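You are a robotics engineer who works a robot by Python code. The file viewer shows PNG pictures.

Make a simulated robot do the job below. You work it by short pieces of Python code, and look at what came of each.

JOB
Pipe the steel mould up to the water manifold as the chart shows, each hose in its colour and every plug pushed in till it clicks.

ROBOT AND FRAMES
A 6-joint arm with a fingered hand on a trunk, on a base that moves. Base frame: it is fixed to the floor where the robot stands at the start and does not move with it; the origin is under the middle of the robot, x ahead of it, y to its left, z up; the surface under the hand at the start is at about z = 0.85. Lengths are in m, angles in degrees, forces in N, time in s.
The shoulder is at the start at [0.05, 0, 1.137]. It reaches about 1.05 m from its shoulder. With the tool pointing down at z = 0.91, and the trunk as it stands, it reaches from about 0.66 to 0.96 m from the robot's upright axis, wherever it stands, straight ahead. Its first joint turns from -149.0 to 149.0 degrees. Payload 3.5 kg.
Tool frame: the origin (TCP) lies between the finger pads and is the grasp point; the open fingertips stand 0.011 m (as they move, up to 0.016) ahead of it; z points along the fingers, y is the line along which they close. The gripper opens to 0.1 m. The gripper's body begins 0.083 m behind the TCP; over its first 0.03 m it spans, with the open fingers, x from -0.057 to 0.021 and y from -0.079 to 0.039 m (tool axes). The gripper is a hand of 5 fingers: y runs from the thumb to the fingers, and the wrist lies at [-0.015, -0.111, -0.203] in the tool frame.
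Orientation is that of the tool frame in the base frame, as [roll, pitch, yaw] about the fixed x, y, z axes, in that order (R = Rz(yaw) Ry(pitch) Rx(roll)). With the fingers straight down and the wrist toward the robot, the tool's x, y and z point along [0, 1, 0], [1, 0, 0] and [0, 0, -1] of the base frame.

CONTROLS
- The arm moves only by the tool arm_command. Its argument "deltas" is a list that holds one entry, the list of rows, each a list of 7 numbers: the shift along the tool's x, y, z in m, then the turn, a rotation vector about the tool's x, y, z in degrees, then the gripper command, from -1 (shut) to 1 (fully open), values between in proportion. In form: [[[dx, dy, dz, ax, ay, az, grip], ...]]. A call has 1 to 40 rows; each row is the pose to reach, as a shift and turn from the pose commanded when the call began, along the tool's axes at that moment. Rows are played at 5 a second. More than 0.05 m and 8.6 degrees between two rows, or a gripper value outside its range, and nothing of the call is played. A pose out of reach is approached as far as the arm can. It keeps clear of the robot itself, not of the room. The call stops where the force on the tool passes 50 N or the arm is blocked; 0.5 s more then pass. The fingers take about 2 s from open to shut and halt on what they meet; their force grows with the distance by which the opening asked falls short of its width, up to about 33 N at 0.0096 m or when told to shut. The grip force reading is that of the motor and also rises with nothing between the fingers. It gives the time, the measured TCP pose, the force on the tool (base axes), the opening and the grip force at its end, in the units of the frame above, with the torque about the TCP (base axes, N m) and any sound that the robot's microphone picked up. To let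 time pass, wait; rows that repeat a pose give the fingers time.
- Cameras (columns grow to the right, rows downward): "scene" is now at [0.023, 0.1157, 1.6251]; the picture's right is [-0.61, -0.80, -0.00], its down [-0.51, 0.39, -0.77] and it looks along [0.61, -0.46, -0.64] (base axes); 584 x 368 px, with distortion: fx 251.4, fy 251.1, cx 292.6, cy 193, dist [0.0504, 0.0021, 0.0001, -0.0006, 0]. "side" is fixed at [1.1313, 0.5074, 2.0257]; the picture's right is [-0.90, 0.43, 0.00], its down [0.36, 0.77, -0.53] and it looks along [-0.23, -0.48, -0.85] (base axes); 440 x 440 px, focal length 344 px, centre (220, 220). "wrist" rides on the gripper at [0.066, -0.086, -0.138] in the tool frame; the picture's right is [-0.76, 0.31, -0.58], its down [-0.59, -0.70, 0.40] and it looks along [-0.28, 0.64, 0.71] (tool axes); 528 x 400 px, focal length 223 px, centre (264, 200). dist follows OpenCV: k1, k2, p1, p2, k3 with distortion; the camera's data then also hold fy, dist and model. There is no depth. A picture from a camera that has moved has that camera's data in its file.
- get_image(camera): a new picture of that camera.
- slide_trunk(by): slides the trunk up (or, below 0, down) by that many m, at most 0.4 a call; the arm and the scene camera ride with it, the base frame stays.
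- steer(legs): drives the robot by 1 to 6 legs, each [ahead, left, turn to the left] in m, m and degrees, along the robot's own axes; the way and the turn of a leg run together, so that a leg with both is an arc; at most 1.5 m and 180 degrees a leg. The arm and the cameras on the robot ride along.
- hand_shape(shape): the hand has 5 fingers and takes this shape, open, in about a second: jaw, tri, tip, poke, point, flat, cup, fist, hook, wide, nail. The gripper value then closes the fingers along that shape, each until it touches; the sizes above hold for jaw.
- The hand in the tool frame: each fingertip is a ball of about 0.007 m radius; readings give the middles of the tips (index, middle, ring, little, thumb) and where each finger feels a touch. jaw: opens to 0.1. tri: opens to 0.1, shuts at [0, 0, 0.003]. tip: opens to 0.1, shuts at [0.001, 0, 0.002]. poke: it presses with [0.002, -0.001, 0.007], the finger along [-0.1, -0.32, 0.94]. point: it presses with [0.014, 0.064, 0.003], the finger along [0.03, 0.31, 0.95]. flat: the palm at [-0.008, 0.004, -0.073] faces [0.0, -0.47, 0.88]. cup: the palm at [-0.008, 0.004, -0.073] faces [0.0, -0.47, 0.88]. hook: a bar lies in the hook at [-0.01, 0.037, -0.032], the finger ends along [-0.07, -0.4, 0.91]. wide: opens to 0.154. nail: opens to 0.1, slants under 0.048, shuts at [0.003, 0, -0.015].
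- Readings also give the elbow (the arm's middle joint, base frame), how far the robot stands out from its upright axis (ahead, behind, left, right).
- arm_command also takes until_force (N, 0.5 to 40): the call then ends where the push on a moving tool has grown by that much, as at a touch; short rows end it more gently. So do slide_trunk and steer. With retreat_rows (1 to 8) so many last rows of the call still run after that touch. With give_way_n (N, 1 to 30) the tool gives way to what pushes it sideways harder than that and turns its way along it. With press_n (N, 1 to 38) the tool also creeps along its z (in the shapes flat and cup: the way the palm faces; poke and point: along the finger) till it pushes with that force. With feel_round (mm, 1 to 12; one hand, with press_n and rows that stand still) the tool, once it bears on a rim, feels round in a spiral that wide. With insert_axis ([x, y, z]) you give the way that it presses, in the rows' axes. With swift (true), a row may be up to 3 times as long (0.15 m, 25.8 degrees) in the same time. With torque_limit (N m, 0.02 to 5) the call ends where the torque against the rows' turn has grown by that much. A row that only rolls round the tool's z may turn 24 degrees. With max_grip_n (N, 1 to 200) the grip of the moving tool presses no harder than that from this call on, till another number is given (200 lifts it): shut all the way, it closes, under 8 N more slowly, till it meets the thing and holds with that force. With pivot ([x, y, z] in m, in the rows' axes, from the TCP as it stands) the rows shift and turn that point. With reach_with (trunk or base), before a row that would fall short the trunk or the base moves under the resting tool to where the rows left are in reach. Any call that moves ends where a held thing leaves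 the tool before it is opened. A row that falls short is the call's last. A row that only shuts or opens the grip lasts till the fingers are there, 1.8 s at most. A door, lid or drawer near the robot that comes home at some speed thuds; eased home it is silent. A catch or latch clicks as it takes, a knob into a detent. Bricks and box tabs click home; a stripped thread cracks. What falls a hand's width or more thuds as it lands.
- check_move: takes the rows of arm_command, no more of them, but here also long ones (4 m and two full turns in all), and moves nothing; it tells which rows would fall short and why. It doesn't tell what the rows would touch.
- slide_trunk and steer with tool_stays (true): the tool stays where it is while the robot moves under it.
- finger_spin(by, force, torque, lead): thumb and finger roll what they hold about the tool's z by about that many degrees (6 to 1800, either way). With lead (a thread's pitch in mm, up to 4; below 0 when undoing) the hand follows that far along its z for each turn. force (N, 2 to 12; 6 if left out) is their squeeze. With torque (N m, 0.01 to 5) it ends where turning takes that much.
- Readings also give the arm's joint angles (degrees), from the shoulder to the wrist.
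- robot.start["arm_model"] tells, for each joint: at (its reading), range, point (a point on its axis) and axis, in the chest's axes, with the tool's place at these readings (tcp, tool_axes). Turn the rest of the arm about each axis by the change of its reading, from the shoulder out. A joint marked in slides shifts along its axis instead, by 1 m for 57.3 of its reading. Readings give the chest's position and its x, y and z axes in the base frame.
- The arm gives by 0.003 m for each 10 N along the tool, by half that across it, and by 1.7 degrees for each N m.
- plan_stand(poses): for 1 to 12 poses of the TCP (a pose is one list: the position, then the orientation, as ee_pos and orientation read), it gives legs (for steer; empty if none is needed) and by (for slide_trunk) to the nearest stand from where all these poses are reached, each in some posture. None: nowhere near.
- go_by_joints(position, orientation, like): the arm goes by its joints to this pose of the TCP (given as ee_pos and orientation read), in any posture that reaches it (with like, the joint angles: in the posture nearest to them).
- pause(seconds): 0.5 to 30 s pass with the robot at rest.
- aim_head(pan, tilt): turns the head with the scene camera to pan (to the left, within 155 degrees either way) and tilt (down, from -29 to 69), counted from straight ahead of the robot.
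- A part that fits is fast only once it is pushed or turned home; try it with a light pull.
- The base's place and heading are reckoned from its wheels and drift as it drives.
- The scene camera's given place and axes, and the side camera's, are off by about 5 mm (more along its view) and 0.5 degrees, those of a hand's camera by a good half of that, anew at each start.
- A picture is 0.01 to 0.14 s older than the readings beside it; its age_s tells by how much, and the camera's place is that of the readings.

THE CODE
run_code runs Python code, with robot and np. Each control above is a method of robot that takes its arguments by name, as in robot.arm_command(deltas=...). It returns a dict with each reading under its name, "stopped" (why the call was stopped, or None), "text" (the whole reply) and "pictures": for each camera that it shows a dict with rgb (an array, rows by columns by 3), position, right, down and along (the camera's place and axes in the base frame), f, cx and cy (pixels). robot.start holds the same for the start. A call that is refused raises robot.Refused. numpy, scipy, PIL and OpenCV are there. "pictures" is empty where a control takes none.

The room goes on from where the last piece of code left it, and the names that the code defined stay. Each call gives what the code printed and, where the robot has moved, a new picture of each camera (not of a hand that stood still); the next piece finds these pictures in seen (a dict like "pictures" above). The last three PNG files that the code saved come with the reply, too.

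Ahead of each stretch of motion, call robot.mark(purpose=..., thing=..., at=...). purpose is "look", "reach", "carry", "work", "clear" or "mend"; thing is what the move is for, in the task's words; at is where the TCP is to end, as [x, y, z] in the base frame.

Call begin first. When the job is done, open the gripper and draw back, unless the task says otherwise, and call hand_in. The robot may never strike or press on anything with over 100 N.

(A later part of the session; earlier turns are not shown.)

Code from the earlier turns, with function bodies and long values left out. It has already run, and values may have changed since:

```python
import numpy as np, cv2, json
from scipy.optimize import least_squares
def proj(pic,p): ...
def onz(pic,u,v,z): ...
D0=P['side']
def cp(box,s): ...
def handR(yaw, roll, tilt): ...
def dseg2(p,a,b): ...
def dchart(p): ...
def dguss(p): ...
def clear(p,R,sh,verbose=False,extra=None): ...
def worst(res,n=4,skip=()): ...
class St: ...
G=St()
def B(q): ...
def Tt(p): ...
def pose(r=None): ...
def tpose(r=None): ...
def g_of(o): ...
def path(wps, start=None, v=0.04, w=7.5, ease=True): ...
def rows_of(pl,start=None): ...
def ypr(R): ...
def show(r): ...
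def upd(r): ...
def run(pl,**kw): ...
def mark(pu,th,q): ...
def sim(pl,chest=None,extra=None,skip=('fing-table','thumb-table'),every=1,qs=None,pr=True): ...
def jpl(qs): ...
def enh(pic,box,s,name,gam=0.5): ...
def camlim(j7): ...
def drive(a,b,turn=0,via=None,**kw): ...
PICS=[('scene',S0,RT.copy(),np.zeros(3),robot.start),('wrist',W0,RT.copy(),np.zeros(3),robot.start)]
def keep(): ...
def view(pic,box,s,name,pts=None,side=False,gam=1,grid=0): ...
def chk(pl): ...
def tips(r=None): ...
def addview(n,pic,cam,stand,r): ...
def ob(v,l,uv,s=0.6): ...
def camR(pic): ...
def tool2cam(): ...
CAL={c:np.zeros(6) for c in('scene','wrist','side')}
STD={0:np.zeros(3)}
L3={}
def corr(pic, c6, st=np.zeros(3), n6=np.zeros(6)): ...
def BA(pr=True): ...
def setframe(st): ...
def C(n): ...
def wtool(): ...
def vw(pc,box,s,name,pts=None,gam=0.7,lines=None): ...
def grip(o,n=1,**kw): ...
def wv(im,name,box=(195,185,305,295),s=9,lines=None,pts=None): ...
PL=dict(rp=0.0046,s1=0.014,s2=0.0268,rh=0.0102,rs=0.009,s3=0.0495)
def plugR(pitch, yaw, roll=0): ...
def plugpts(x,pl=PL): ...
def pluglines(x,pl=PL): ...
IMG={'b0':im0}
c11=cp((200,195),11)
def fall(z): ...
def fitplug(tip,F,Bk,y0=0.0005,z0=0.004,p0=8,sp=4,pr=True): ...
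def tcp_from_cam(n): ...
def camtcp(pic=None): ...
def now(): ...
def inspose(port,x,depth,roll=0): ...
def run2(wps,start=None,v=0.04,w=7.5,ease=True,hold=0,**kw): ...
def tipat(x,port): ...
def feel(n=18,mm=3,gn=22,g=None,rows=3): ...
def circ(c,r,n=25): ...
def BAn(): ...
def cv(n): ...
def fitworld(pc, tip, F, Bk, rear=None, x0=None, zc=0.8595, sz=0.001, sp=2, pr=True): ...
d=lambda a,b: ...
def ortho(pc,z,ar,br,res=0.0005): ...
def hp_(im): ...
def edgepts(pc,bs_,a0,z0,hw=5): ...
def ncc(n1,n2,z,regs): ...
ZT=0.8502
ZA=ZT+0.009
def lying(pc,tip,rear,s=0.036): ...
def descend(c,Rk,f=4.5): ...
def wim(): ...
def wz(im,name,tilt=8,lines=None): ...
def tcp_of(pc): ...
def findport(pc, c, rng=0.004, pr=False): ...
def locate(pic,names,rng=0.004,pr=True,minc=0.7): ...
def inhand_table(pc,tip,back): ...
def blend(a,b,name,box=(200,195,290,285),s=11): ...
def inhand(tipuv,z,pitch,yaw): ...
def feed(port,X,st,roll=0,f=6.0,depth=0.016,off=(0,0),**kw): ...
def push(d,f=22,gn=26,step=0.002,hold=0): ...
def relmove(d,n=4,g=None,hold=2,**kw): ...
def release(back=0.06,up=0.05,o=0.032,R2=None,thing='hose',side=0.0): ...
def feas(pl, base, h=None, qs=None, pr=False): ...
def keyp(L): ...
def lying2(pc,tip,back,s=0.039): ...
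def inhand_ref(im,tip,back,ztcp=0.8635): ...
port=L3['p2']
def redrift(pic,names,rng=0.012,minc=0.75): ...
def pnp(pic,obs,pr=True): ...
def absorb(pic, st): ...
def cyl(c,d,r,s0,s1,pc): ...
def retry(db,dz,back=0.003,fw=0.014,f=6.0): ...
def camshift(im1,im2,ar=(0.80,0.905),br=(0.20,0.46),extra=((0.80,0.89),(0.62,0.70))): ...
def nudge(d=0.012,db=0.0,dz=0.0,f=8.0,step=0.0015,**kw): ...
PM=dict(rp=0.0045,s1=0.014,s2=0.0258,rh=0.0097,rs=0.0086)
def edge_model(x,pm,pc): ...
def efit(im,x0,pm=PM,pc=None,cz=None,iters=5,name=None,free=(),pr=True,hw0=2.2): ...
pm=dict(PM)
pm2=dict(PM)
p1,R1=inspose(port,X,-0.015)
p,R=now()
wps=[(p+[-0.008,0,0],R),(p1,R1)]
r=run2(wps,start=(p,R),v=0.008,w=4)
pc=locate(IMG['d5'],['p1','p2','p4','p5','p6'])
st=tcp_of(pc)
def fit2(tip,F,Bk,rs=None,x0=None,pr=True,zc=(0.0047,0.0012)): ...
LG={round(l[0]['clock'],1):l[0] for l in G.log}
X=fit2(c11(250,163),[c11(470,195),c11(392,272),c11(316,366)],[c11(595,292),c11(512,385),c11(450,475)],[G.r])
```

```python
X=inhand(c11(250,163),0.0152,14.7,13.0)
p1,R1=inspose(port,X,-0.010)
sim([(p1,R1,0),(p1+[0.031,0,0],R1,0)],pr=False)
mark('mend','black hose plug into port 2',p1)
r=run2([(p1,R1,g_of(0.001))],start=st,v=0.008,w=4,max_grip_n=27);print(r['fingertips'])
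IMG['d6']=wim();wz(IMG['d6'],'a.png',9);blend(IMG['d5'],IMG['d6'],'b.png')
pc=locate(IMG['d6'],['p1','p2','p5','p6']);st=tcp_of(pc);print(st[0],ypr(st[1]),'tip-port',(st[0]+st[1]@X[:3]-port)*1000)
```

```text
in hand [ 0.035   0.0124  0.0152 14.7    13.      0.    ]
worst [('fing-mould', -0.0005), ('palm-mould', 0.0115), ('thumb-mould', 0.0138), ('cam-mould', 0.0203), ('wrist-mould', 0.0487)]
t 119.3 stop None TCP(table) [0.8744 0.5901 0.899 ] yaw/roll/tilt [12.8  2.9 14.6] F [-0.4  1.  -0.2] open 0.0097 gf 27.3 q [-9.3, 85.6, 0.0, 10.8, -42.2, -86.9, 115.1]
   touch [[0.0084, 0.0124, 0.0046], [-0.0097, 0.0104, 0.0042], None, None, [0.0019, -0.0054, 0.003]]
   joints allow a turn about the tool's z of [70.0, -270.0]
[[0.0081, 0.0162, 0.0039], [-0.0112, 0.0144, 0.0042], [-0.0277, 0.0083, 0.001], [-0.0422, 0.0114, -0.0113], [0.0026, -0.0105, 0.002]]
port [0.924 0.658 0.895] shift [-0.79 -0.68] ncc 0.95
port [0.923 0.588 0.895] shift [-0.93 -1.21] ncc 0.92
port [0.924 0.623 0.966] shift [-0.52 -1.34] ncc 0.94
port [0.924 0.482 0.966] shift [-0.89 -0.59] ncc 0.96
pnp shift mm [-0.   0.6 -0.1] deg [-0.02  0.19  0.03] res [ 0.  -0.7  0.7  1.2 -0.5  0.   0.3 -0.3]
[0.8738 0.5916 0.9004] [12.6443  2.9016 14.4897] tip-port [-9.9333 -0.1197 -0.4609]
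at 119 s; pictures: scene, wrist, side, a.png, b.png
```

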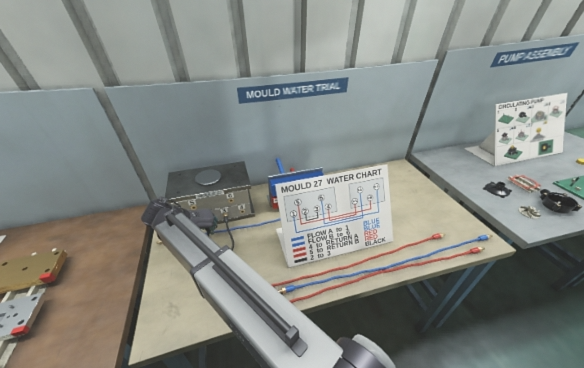

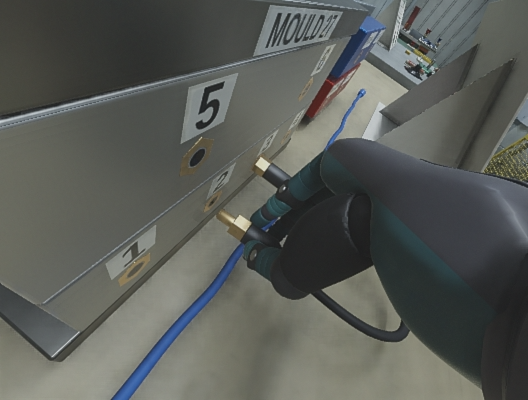

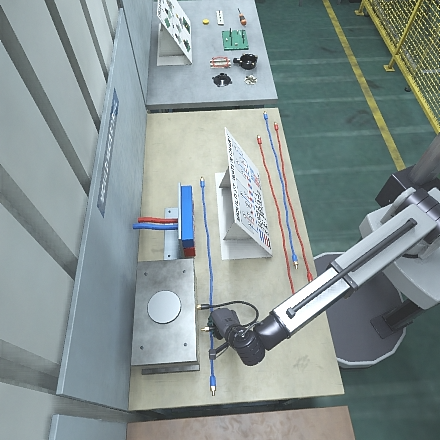

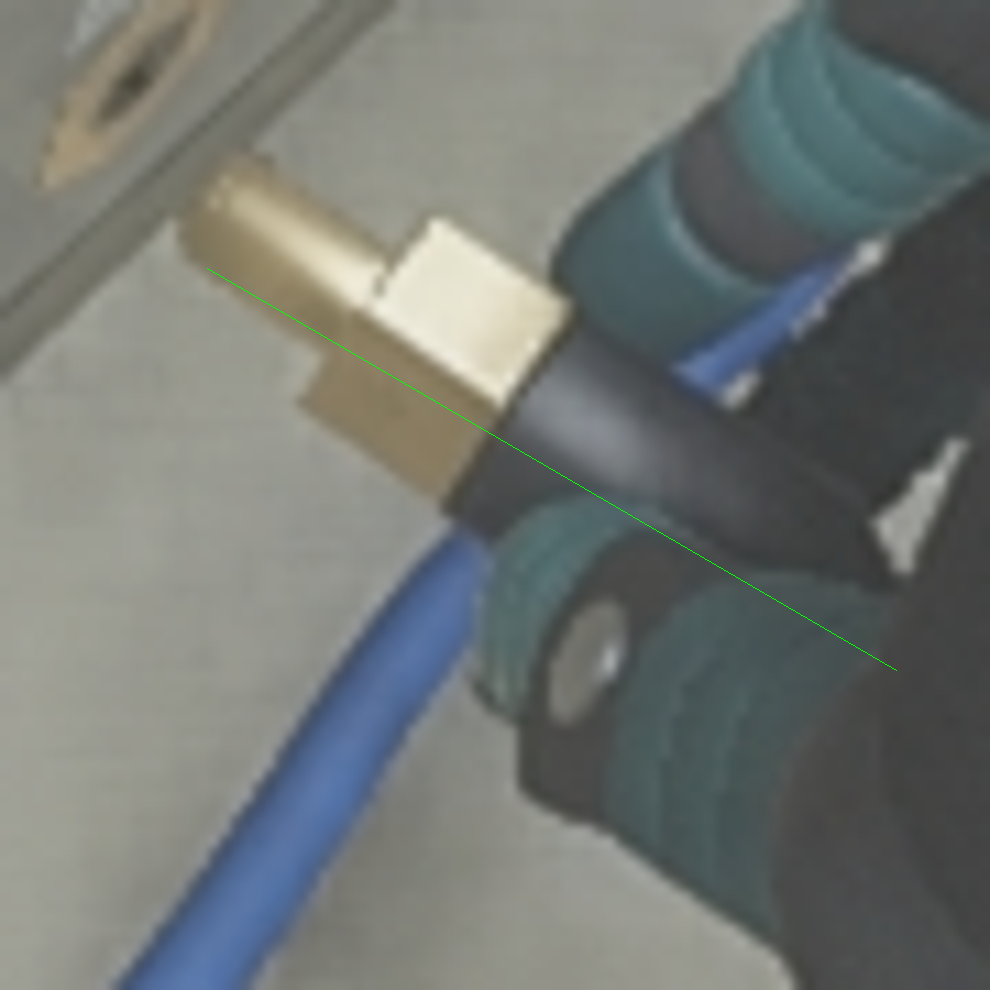

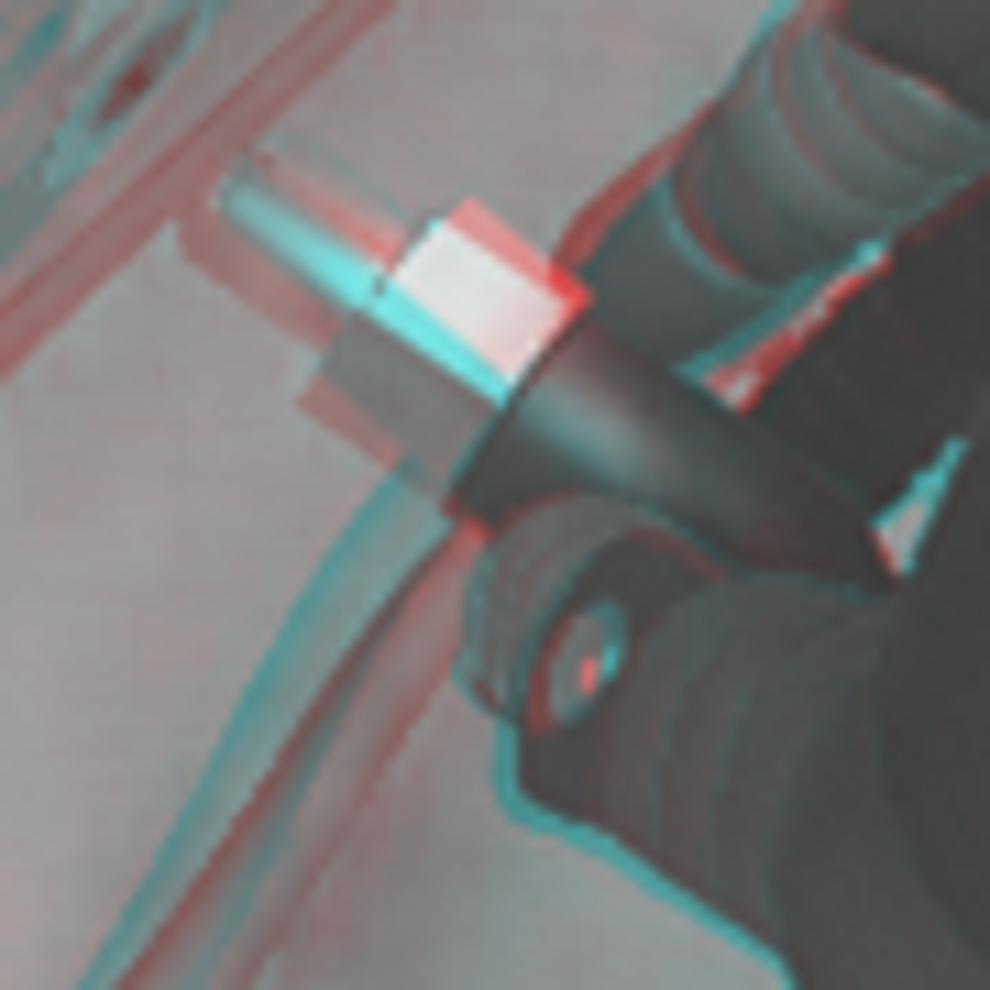

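```python
keep()
x=fit2(c11(212,197),[c11(436,214),c11(368,305),c11(297,403)],[c11(572,305),c11(500,408),c11(442,503)],[G.r])
X=inhand(c11(212,197),x[2]-0.0006,x[3]-1.2,x[4]-0.6)
print('tip-port',(st[0]+st[1]@X[:3]-port)*1000)
def feed(port,X,st,roll=0,f=7.0,depth=0.014,off=(0,0),**kw):
    port=np.array(port)+[0,off[0],off[1]]
    p1,R1=inspose(port,X,-0.005,roll);pl=path([(p1,R1)],start=st,v=0.005,w=3,ease=False)
    pl+=path([(p1+[0.005+depth,0,0],R1)],start=(p1,R1),v=0.0025,ease=False)
    r=robot.arm_command(deltas=[rows_of(pl,st)],until_force=f,**kw);upd(r);print('rows',len(pl));tipat(X,port);return r
mark('work','black hose plug into port 2',inspose(port,X,0.014)[0])
r=feed(port,X,st);print(r['fingertips'])
IMG['d7']=wim();wz(IMG['d7'],'a.png',9)
```

```text
tip [0.0359 0.0091 0.0167] pitch,yaw,roll [16.3 10.5 -3.8] centre [0.0025 0.0061] cost 6.2 sig [0.     0.8069 0.7069]
in hand [ 0.0359  0.0088  0.0161 15.0656  9.8948  0.    ]
tip-port [-9.5979  3.599  -1.3015]
t 121.9 stop stopped in row 10: the force on the tool changed by as much as was asked; the commanded pose now lies on the row's line, as far along as the tool got TCP(table) [0.8931 0.5903 0.9015] yaw/roll/tilt [ 9.8  3.  14.7] F [-2.   0.2  1.2] open 0.0095 gf 26.3 q [-8.6, 86.0, 0.0, 12.1, -42.2, -88.6, 116.6]
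   touch [[0.0069, 0.012, 0.0052], [-0.0117, 0.0104, 0.0038], None, None, [0.0013, -0.0046, 0.003]]
   joints allow a turn about the tool's z of [60.0, -270.0]
   stopped in row 10 the force on the tool changed by as much as was asked; the commanded pose now lies on the row's line, as far along as the tool got
rows 10
tip-port (mm) [ 8.4 -0.1  0.6] axis [ 1.     0.004 -0.001]
[[0.0081, 0.0162, 0.0039], [-0.0121, 0.0142, 0.0041], [-0.0278, 0.008, 0.0011], [-0.0422, 0.0091, -0.0122], [0.0026, -0.0105, 0.002]]
at 122 s; pictures: scene, wrist, side, a.png
```

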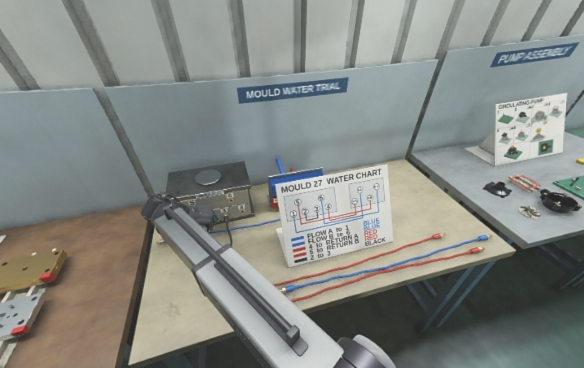

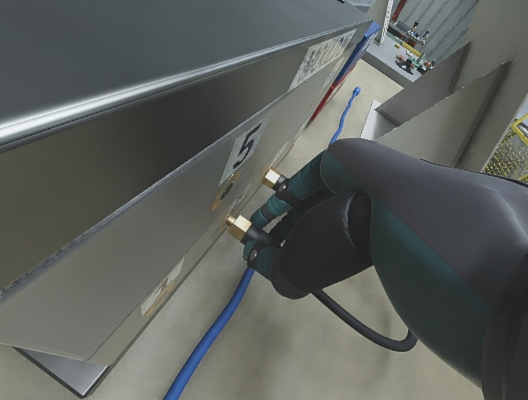

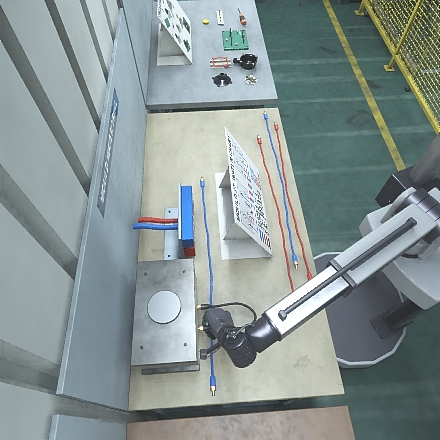

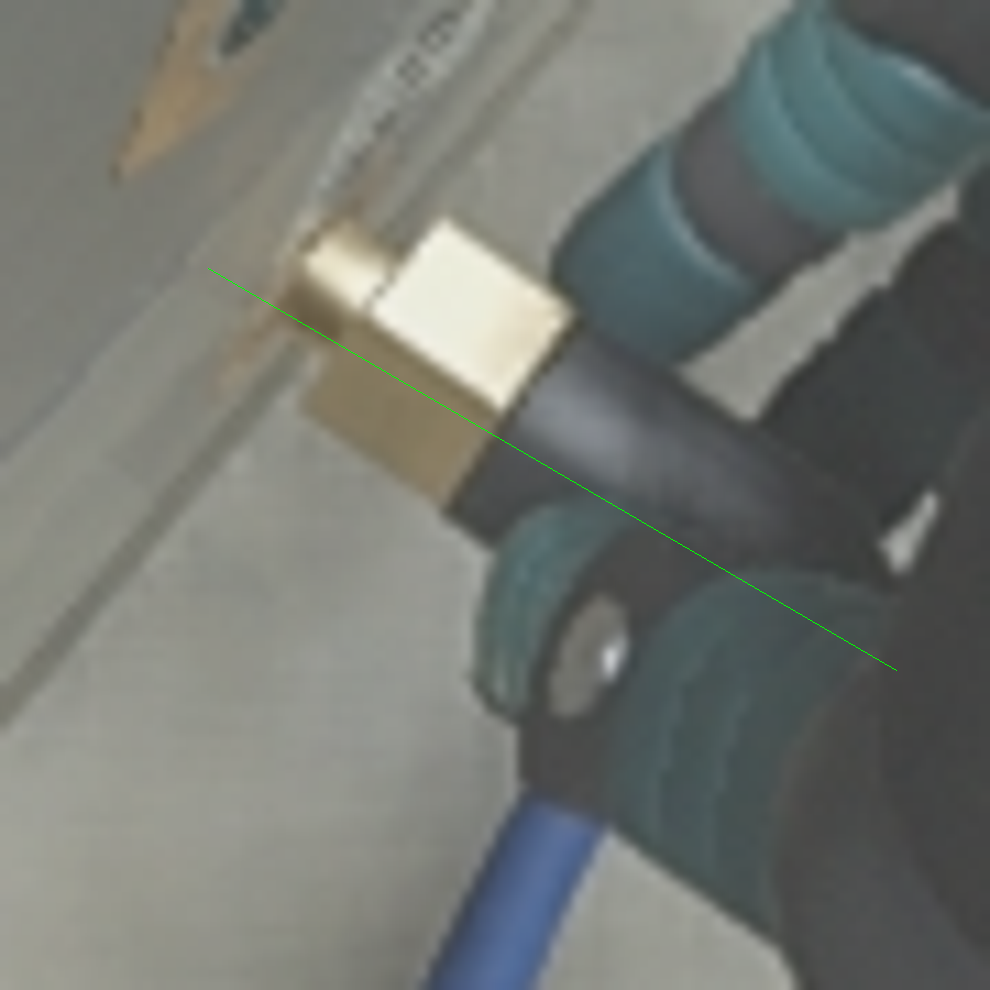

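```python
keep()
def push(d,f=22,gn=30,step=0.003):
    p,R=now();n=int(np.ceil(abs(d)/step));G.grip=min(G.grip,g_of(0.002))
    pl=[(p+[d*(i+1)/n,0,0],R,G.grip) for i in range(n)]
    r=robot.arm_command(deltas=[rows_of(pl,(p,R))],until_force=f,max_grip_n=gn);upd(r);return r
r=push(0.017);tipat(X,port)
```

```text
t 123.6 stop None TCP(table) [0.905  0.5884 0.905 ] yaw/roll/tilt [ 9.6  2.7 14.7] F [-15.3  -2.9   7.7] open 0.0058 gf 5.2 q [-7.9, 86.2, 0.0, 12.8, -41.9, -88.5, 116.1]
   touch [[0.0058, 0.0072, 0.0054], [-0.0109, 0.0089, 0.0063], [-0.0248, 0.002, 0.0023], None, [-0.0037, -0.0081, 0.0048]]
   joints allow a turn about the tool's z of [70.0, -270.0]
   heard snap
tip-port (mm) [23.1 -0.5  3.7] axis [ 1.    -0.001 -0.002]
at 124 s; pictures: scene, wrist, side
```

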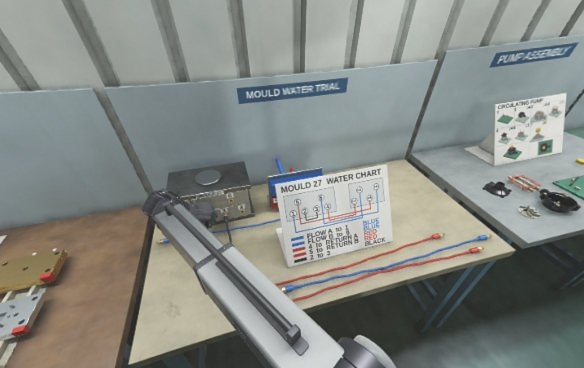

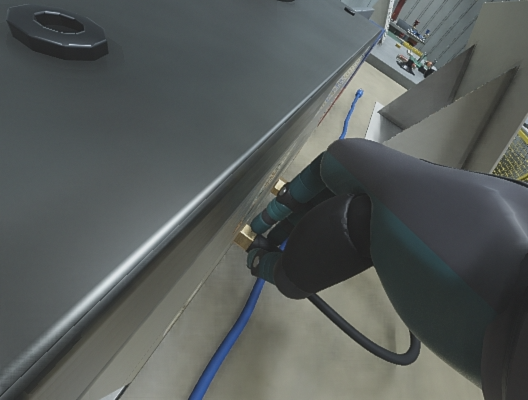

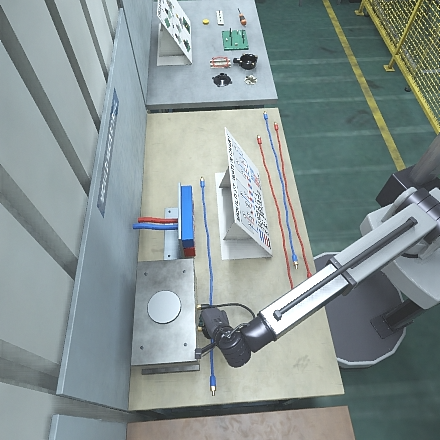

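```python
keep()
mark('work','black hose plug in port 2, light pull',tpose()[0]+[-0.01,0,0])
r=relmove([-0.012,0,-0.001],n=3,hold=0)
```

```text
t 124.7 stop None TCP(table) [0.9009 0.5906 0.9036] yaw/roll/tilt [ 9.5  2.9 15.3] F [ 6.2 -2.6  5.7] open 0.0072 gf 4.9 q [-8.3, 86.0, 0.0, 12.4, -42.4, -88.1, 116.8]
   touch [[0.0071, 0.0087, 0.0058], [-0.0104, 0.008, 0.0054], None, None, [-0.0011, -0.007, 0.0053]]
   joints allow a turn about the tool's z of [60.0, -270.0]
at 125 s; pictures: scene, wrist, side
```

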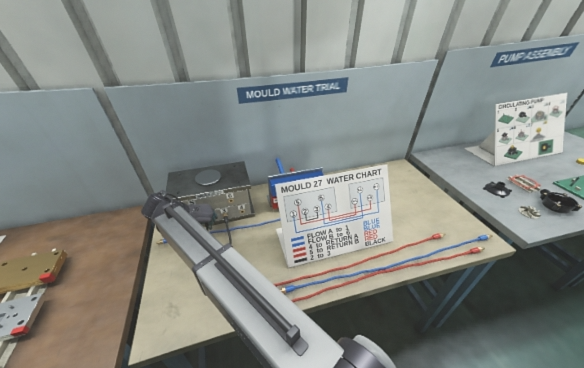

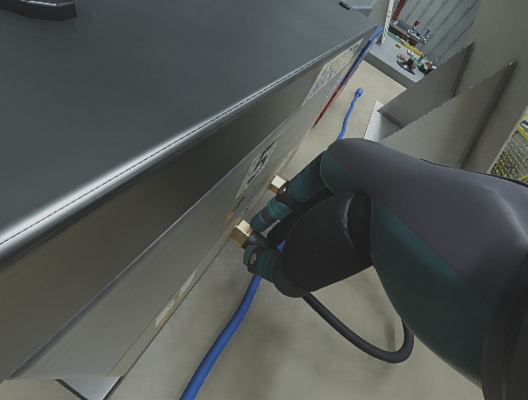

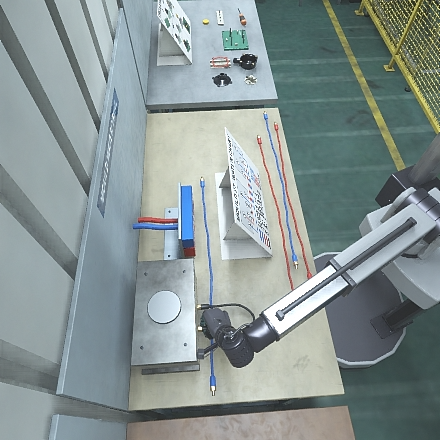

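```python
keep()
r=release(back=0.055,up=0.06,side=0.03,thing='black hose',R2=handR(30,2,10))
sc4=[p for p in PICS if p[0]=='scene' and abs(p[4]['clock']-95.5)<0.3][0][1]
S4=corr(sc4,CAL['scene'],STD[4])
v1=vw(S4,(0,170,190,368),6,'a.png',gam=0.8,pts={f'{a},{b}':[a,b,ZT] for a in(0.5,0.7,0.9) for b in(0.8,0.9,1.0,1.1,1.2)})
D=corr(D0,CAL['side']);v2=vw(D,(110,380,380,440),5,'b.png',gam=1,pts={f'{a},{b}':[a,b,ZT] for a in(0.5,0.7,0.9) for b in(0.8,0.85,0.9)})
```

```text
worst [('fing-mould', 0.0034), ('thumb-mould', 0.0156), ('palm-mould', 0.0165), ('cam-mould', 0.024), ('wrist-mould', 0.0507)]
t 128.8 stop None TCP(table) [0.8432 0.6208 0.9615] yaw/roll/tilt [30.   1.8  9.6] F [ 0.5 -0.7 -0.2] open 0.0339 gf 0.1 q [-11.5, 91.7, 0.0, 8.8, -39.3, -85.3, 96.8]
   joints allow a turn about the tool's z of [60.0, -230.0]
at 129 s; pictures: scene, wrist, side, a.png, b.png
```

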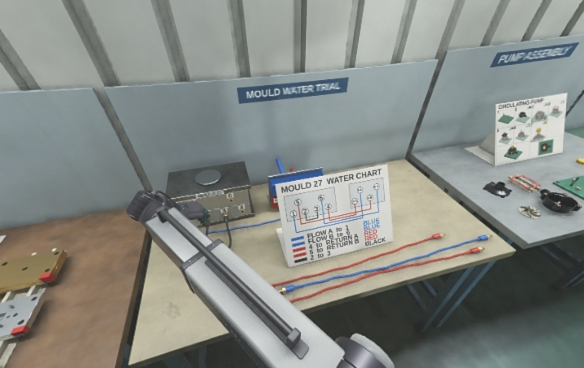

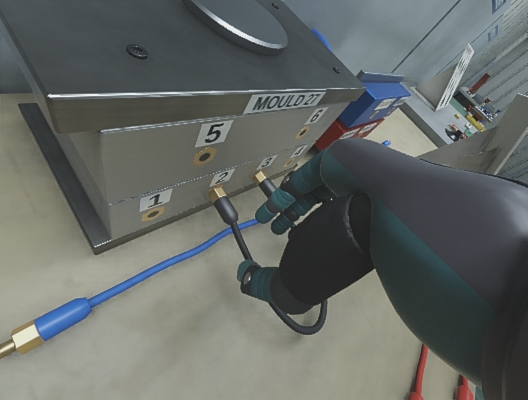

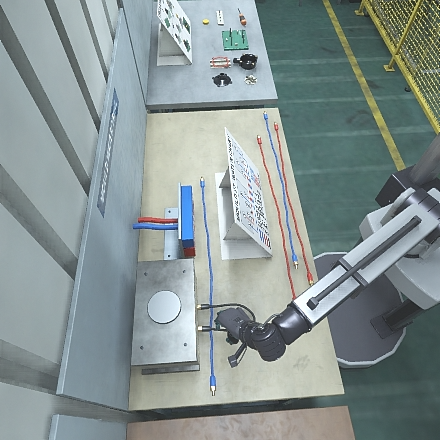

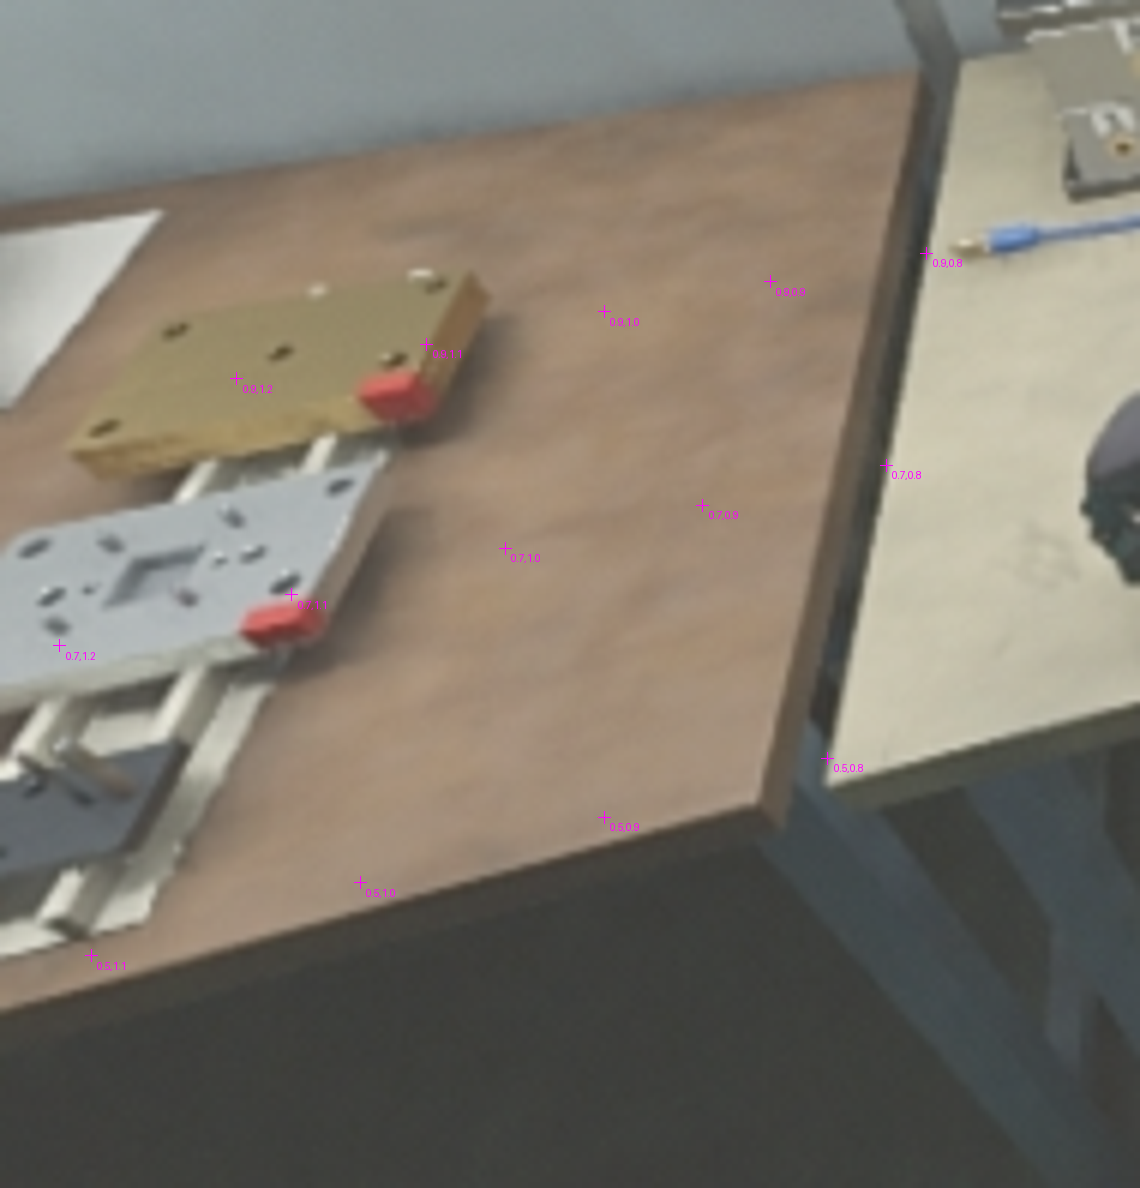

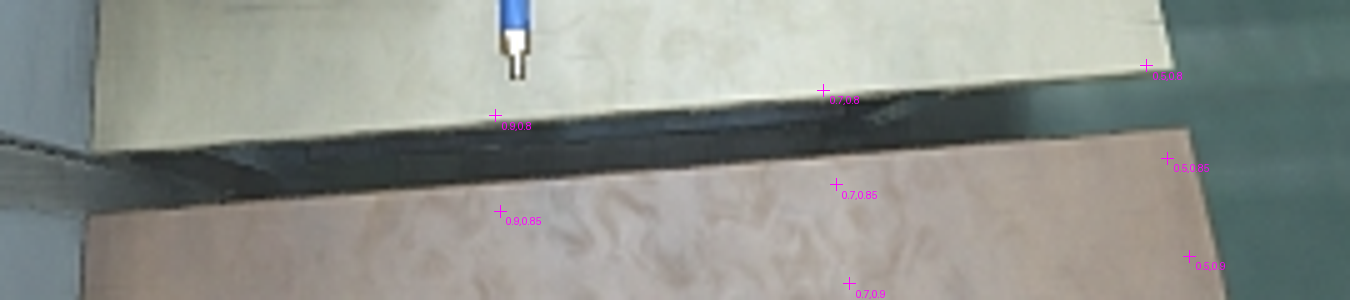

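```python
import inspect
import time
ps=robot.get_image(camera='side')['pictures']['side'];pcS=corr(ps,CAL['side'])
vw(pcS,(0,0,440,440),2,'a.png',gam=0.8)
pn=robot.get_image(camera='scene')['pictures']['scene'];pcN=corr(pn,CAL['scene'],STD[G.stand])
vw(pcN,(0,0,584,368),2,'b.png',gam=0.8)
print(G.r['text'])
```

```text
clock: 128.8
ee_pos: [1.0085, 0.2686, 0.9615]
orientation: [178.2, -9.6, 9.1]
force: [0.2, -0.8, -0.2]
torque: [-0.04, -0.01, 0.02]
opening: 0.0339
gripper_force: 0.1
shape: jaw
fingertips: [[0.0055, 0.0234, 0.0038], [-0.0113, 0.0231, 0.004], [-0.0273, 0.0243, 0.0004], [-0.0425, 0.0248, -0.0109], [-0.0002, -0.0243, 0.0025]]
joint angles: [-11.5, 91.7, 0.0, 8.8, -39.3, -85.3, 96.8]
elbow: [0.8475, 0.3594, 1.156]
joints allow a turn about the tool's z of: [60.0, -230.0]
trunk travel left (down, up): [-0.632, 0.078]
robot x, y, heading: [0.2714, 0.253, 0.1]
stands out: [0.776, 0.345, 0.31, 0.31]
chest position: [0.2714, 0.2519, 1.137]
chest axes: [[1.0, -0.0016, 0.0005], [0.0016, 1.0, -0.0009], [-0.0005, 0.0009, 1.0]]
head pan, tilt: [-37.3, 39.9]
at 129 s; pictures: a.png, b.png
```

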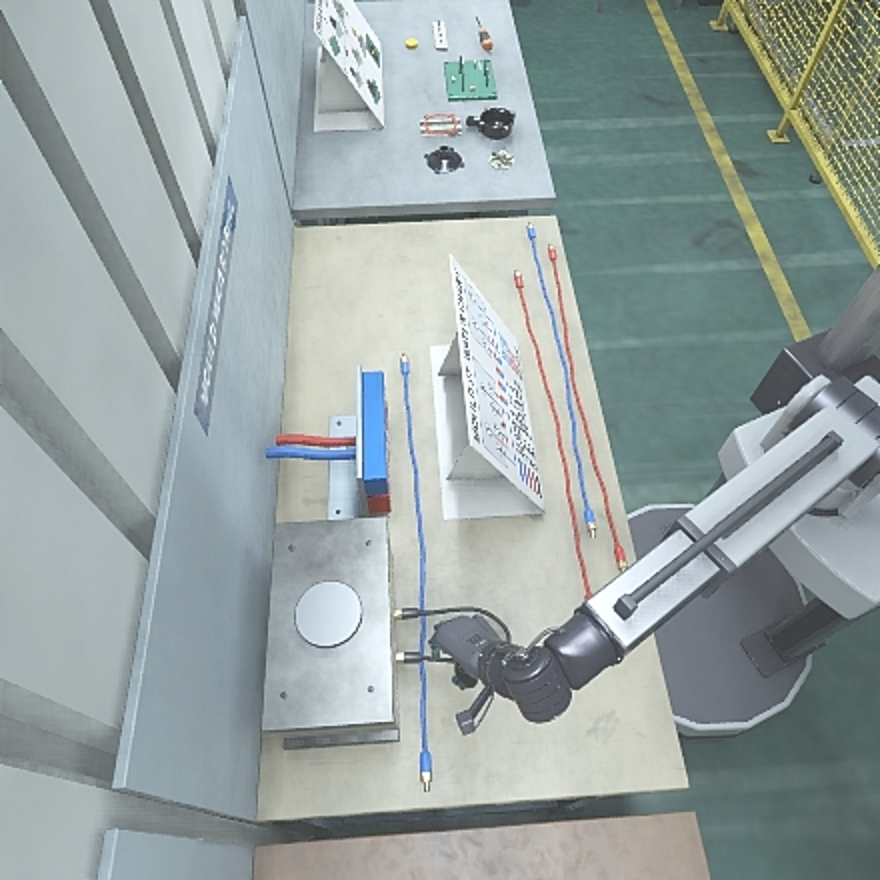

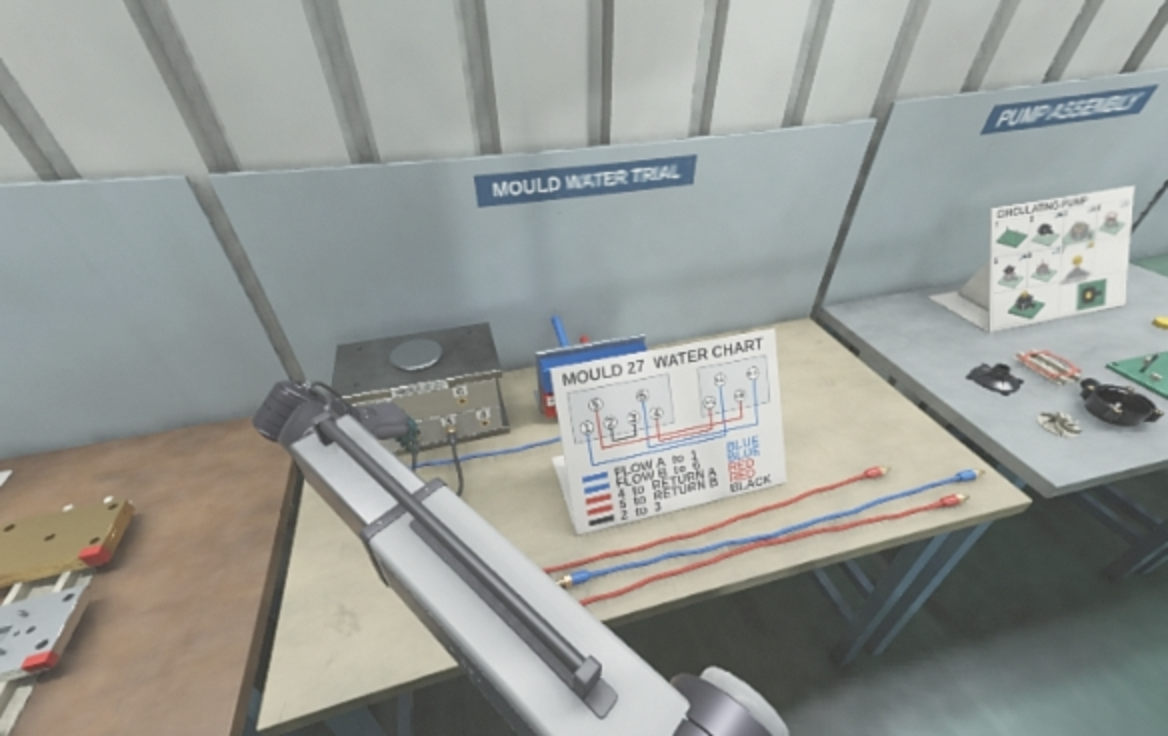

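```python
im=wim();pc=corr(im,CAL['wrist'],STD[G.stand])
vw(pc,(0,0,528,400),2,'a.png',pts={'Ltip':(0.884,0.775,ZA),'Lrear':(0.884,0.718,ZA),'p1':L3['p1']})
cs=vw(pcS,(170,280,290,420),7,'b.png',pts={'Ltip':(0.884,0.775,ZA),'Lrear':(0.884,0.718,ZA),'c':(0.924,0.708,ZT)})
vw(pcN,(0,150,220,368),4,'c.png',pts={'a':(0.5,1.0,ZT),'b':(0.6,1.0,ZT),'c':(0.7,1.0,ZT),'d':(0.8,1.0,ZT),'e':(0.6,1.1,ZT),'f':(0.5,1.1,ZT)})
for o in [(80,3,4),(85,8,5),(82,6,6),(90,10,6)]:
    print(o,feas(keyp([((0.884,0.741,0.8635),o)]),[0.164,0.337,1.137],pr=True))
print(feas(keyp([((0.884,0.741,0.875),(85,6,6)),((0.80,0.83,0.885),(105,4,10)),((0.65,0.93,0.89),(118,2,10)),((0.5,0.99,0.89),(125,2,10)),((0.33,1.03,0.89),(130,2,10)),((0.25,1.03,0.89),(132,2,10)),((0.5,0.93,0.89),(70,2,10)),((0.65,0.8,0.89),(30,2,10)),((0.78,0.75,0.865),(10,2,8))]),[0.164,0.337,1.137],pr=True))
```

```text
[0.884 0.741 0.864] [-13.  83.  11. -30. -54.  57.] ('fing-mould', -0.0011)
(80, 3, 4) ({'slide': 8.133, 'bend': 60.67, 'j5': 133.661, 'j7': 114.607, 'j1': 133.581, 'clr': -0.001}, 'fing-mould')
[0.884 0.741 0.864] [-13.  82.  10. -33. -47.  56.] ('fing-mould', -0.0028)
(85, 8, 5) ({'slide': 9.0, 'bend': 68.017, 'j5': 131.395, 'j7': 116.171, 'j1': 133.738, 'clr': -0.003}, 'fing-mould')
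[0.884 0.741 0.864] [-13.  83.  10. -31. -49.  58.] ('fing-mould', -0.0014)
(82, 6, 6) ({'slide': 8.888, 'bend': 65.577, 'j5': 132.511, 'j7': 114.209, 'j1': 133.776, 'clr': -0.001}, 'fing-mould')
[0.884 0.741 0.864] [-12.  81.   9. -30. -41.  51.] ('fing-mould', -0.006)
(90, 10, 6) ({'slide': 9.0, 'bend': 73.573, 'j5': 133.875, 'j7': 121.399, 'j1': 134.708, 'clr': -0.006}, 'fing-mould')
[0.884 0.741 0.875] [-13.  83.  10. -29. -48.  53.] ('fing-mould', -0.004)
[0.8   0.83  0.885] [-18.  84.   8. -12. -43.  33.] ('palm-table', 0.0837)
[0.65 0.93 0.89] [-32.  85.   7. -11. -46.  33.] ('palm-table', 0.0881)
[0.5  0.99 0.89] [-46.  85.   5. -17. -48.  43.] ('palm-table', 0.0881)
[0.33 1.03 0.89] [-63.  85.   5. -25. -52.  57.] ('palm-table', 0.0881)
[0.25 1.03 0.89] [-70.  85.   5. -29. -54.  63.] ('palm-table', 0.0881)
[0.5  0.93 0.89] [-53.  85.   6. -40. -81. 103.] ('palm-table', 0.0881)
[0.65 0.8  0.89] [-36.  85.   8. -39. -96. 120.] ('palm-table', 0.0881)
[0.78  0.75  0.865] [ -24.   84.   14.  -36. -101.  126.] ('palm-table', 0.0649)
({'slide': 4.613, 'bend': 14.429, 'j5': 123.793, 'j7': 46.053, 'j1': 76.53, 'clr': -0.004}, 'fing-mould')
at 129 s; pictures: a.png, b.png, c.png
```

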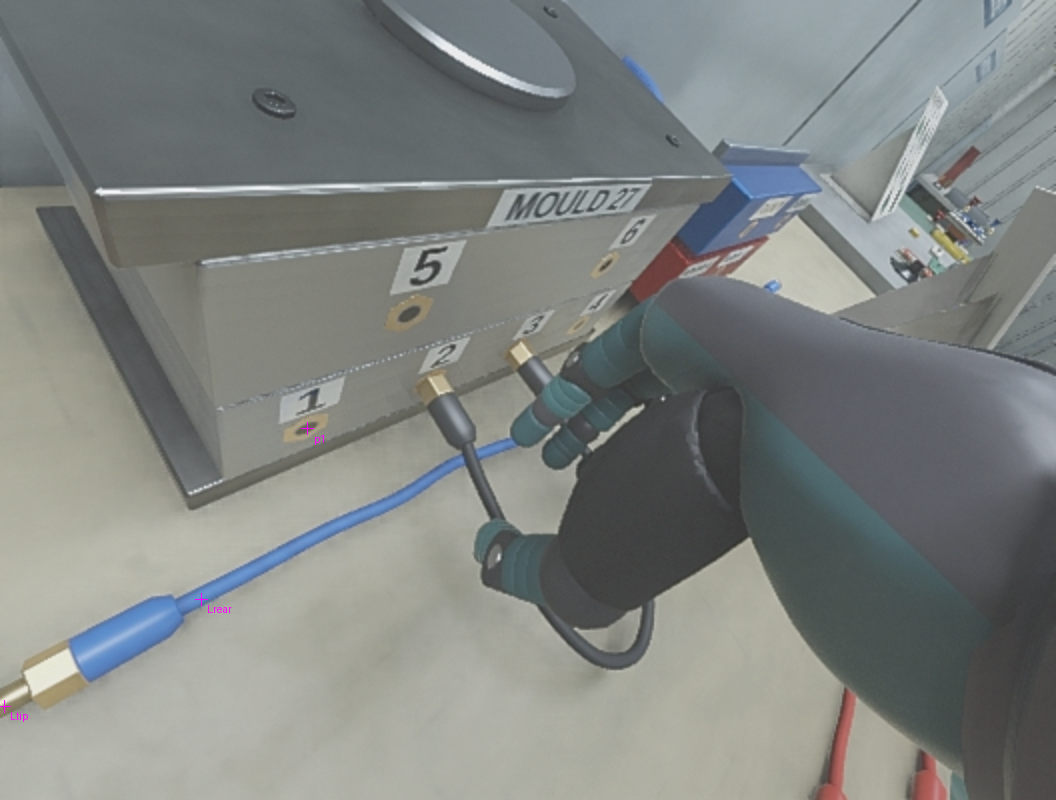

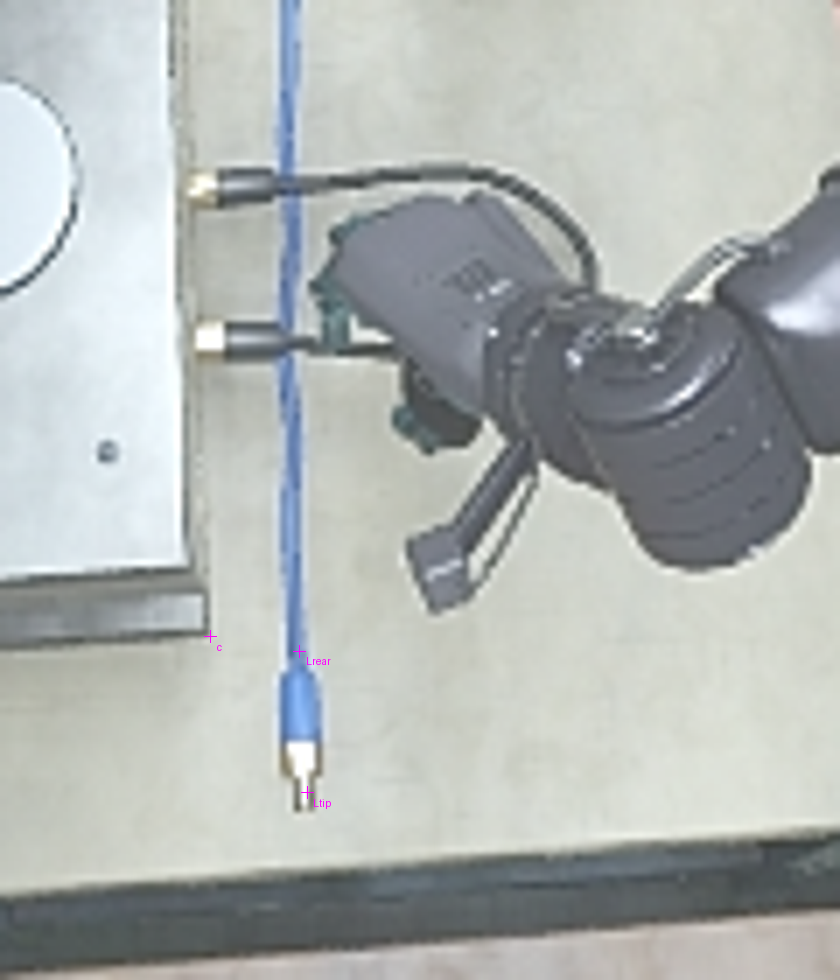

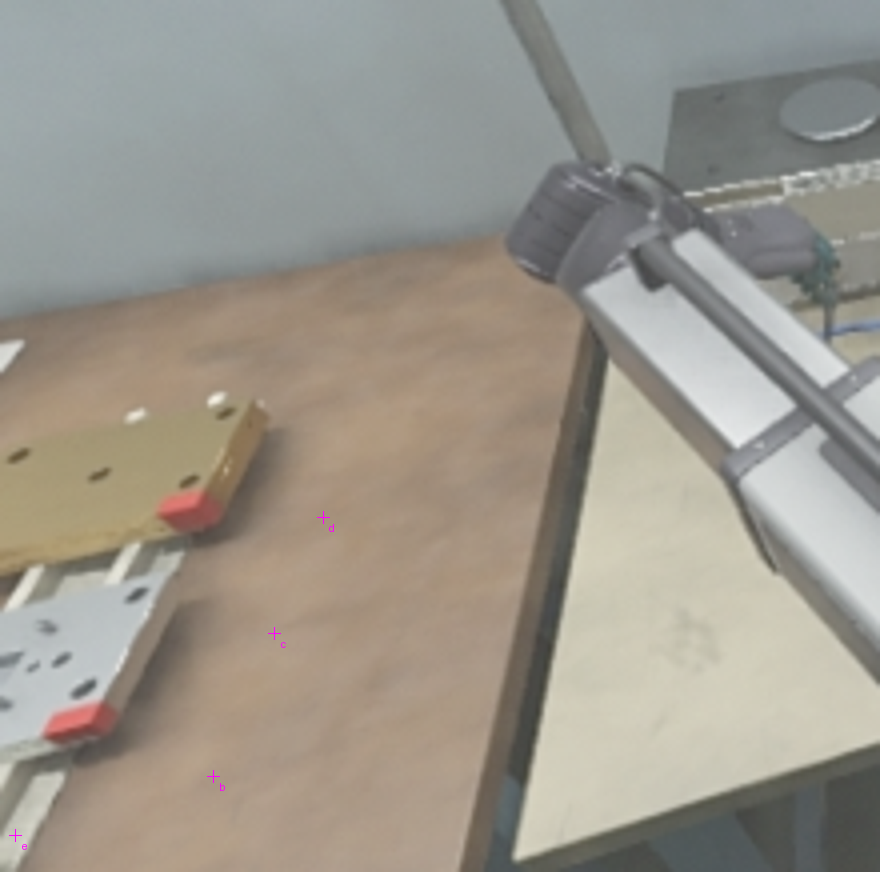

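```python
c2=cp((0,0),2)
hb=onz(pc,*c2(82,661),ZA);ce=onz(pc,*c2(180,606),ZA);print(hb,ce,np.linalg.norm(hb-ce))
print(onz(pcS,*cs(304,810),ZA),onz(pcS,*cs(299,670),ZA))
Rk=handR(83,5,5);hov=np.array([0.883,0.746,0.892])
st=now();wps=[((0.858,0.70,0.945),handR(60,4,7)),(hov,Rk,g_of(0.03))]
pl=path(wps,start=st);sim(pl,every=2);ok=chk(pl)
if ok:
    mark('reach','blue hose 1, left plug',[0.884,0.746,0.8635])
    run2(wps,start=st)
    im=wim();pc=corr(im,CAL['wrist'],STD[G.stand]);cc=vw(pc,(130,150,330,350),5,'a.png',pts={'hb':hb,'ce':ce})
```

```text
[0.885  0.7551 0.8592] [0.8858 0.7248 0.8592] 0.030353645497961355
[0.8859 0.7816 0.8592] [0.8849 0.7258 0.8592]
0 [0.844 0.63  0.961] [-12.  92.   9. -39. -84.  95.] 0.0 [('fing-mould', 0.046), ('palm-mould', 0.0586)]
2 [0.849 0.664 0.957] [-14.  91.   9. -39. -77.  86.] 0.0 [('fing-mould', 0.0358), ('palm-mould', 0.0494)]
4 [0.856 0.695 0.947] [-14.  90.   9. -37. -70.  77.] 0.0 [('fing-mould', 0.0232), ('palm-mould', 0.0385)]
6 [0.867 0.722 0.928] [-14.  88.   9. -34. -62.  66.] 0.0 [('fing-mould', 0.0156), ('palm-mould', 0.0268)]
8 [0.88  0.742 0.899] [-14.  86.  10. -30. -54.  56.] 0.0 [('fing-mould', 0.003), ('palm-mould', 0.0216)]
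9 [0.883 0.746 0.892] [-13.  85.  10. -29. -53.  54.] 0.0 [('fing-mould', -0.0017), ('palm-mould', 0.017)]
worst [('fing-mould', -0.0017), ('palm-mould', 0.017), ('thumb-mould', 0.0719), ('wrist-mould', 0.0849), ('palm-table', 0.0953)]
every row is in reach
t 131.3 stop None TCP(table) [0.8863 0.7437 0.8904] yaw/roll/tilt [83.2  5.   5. ] F [0.3 0.6 0.3] open 0.0305 gf 0.1 q [-13.1, 85.1, 0.0, 10.4, -29.3, -52.4, 53.9]
   joints allow a turn about the tool's z of [90.0, -140.0]
at 131 s; pictures: scene, wrist, side, a.png
```

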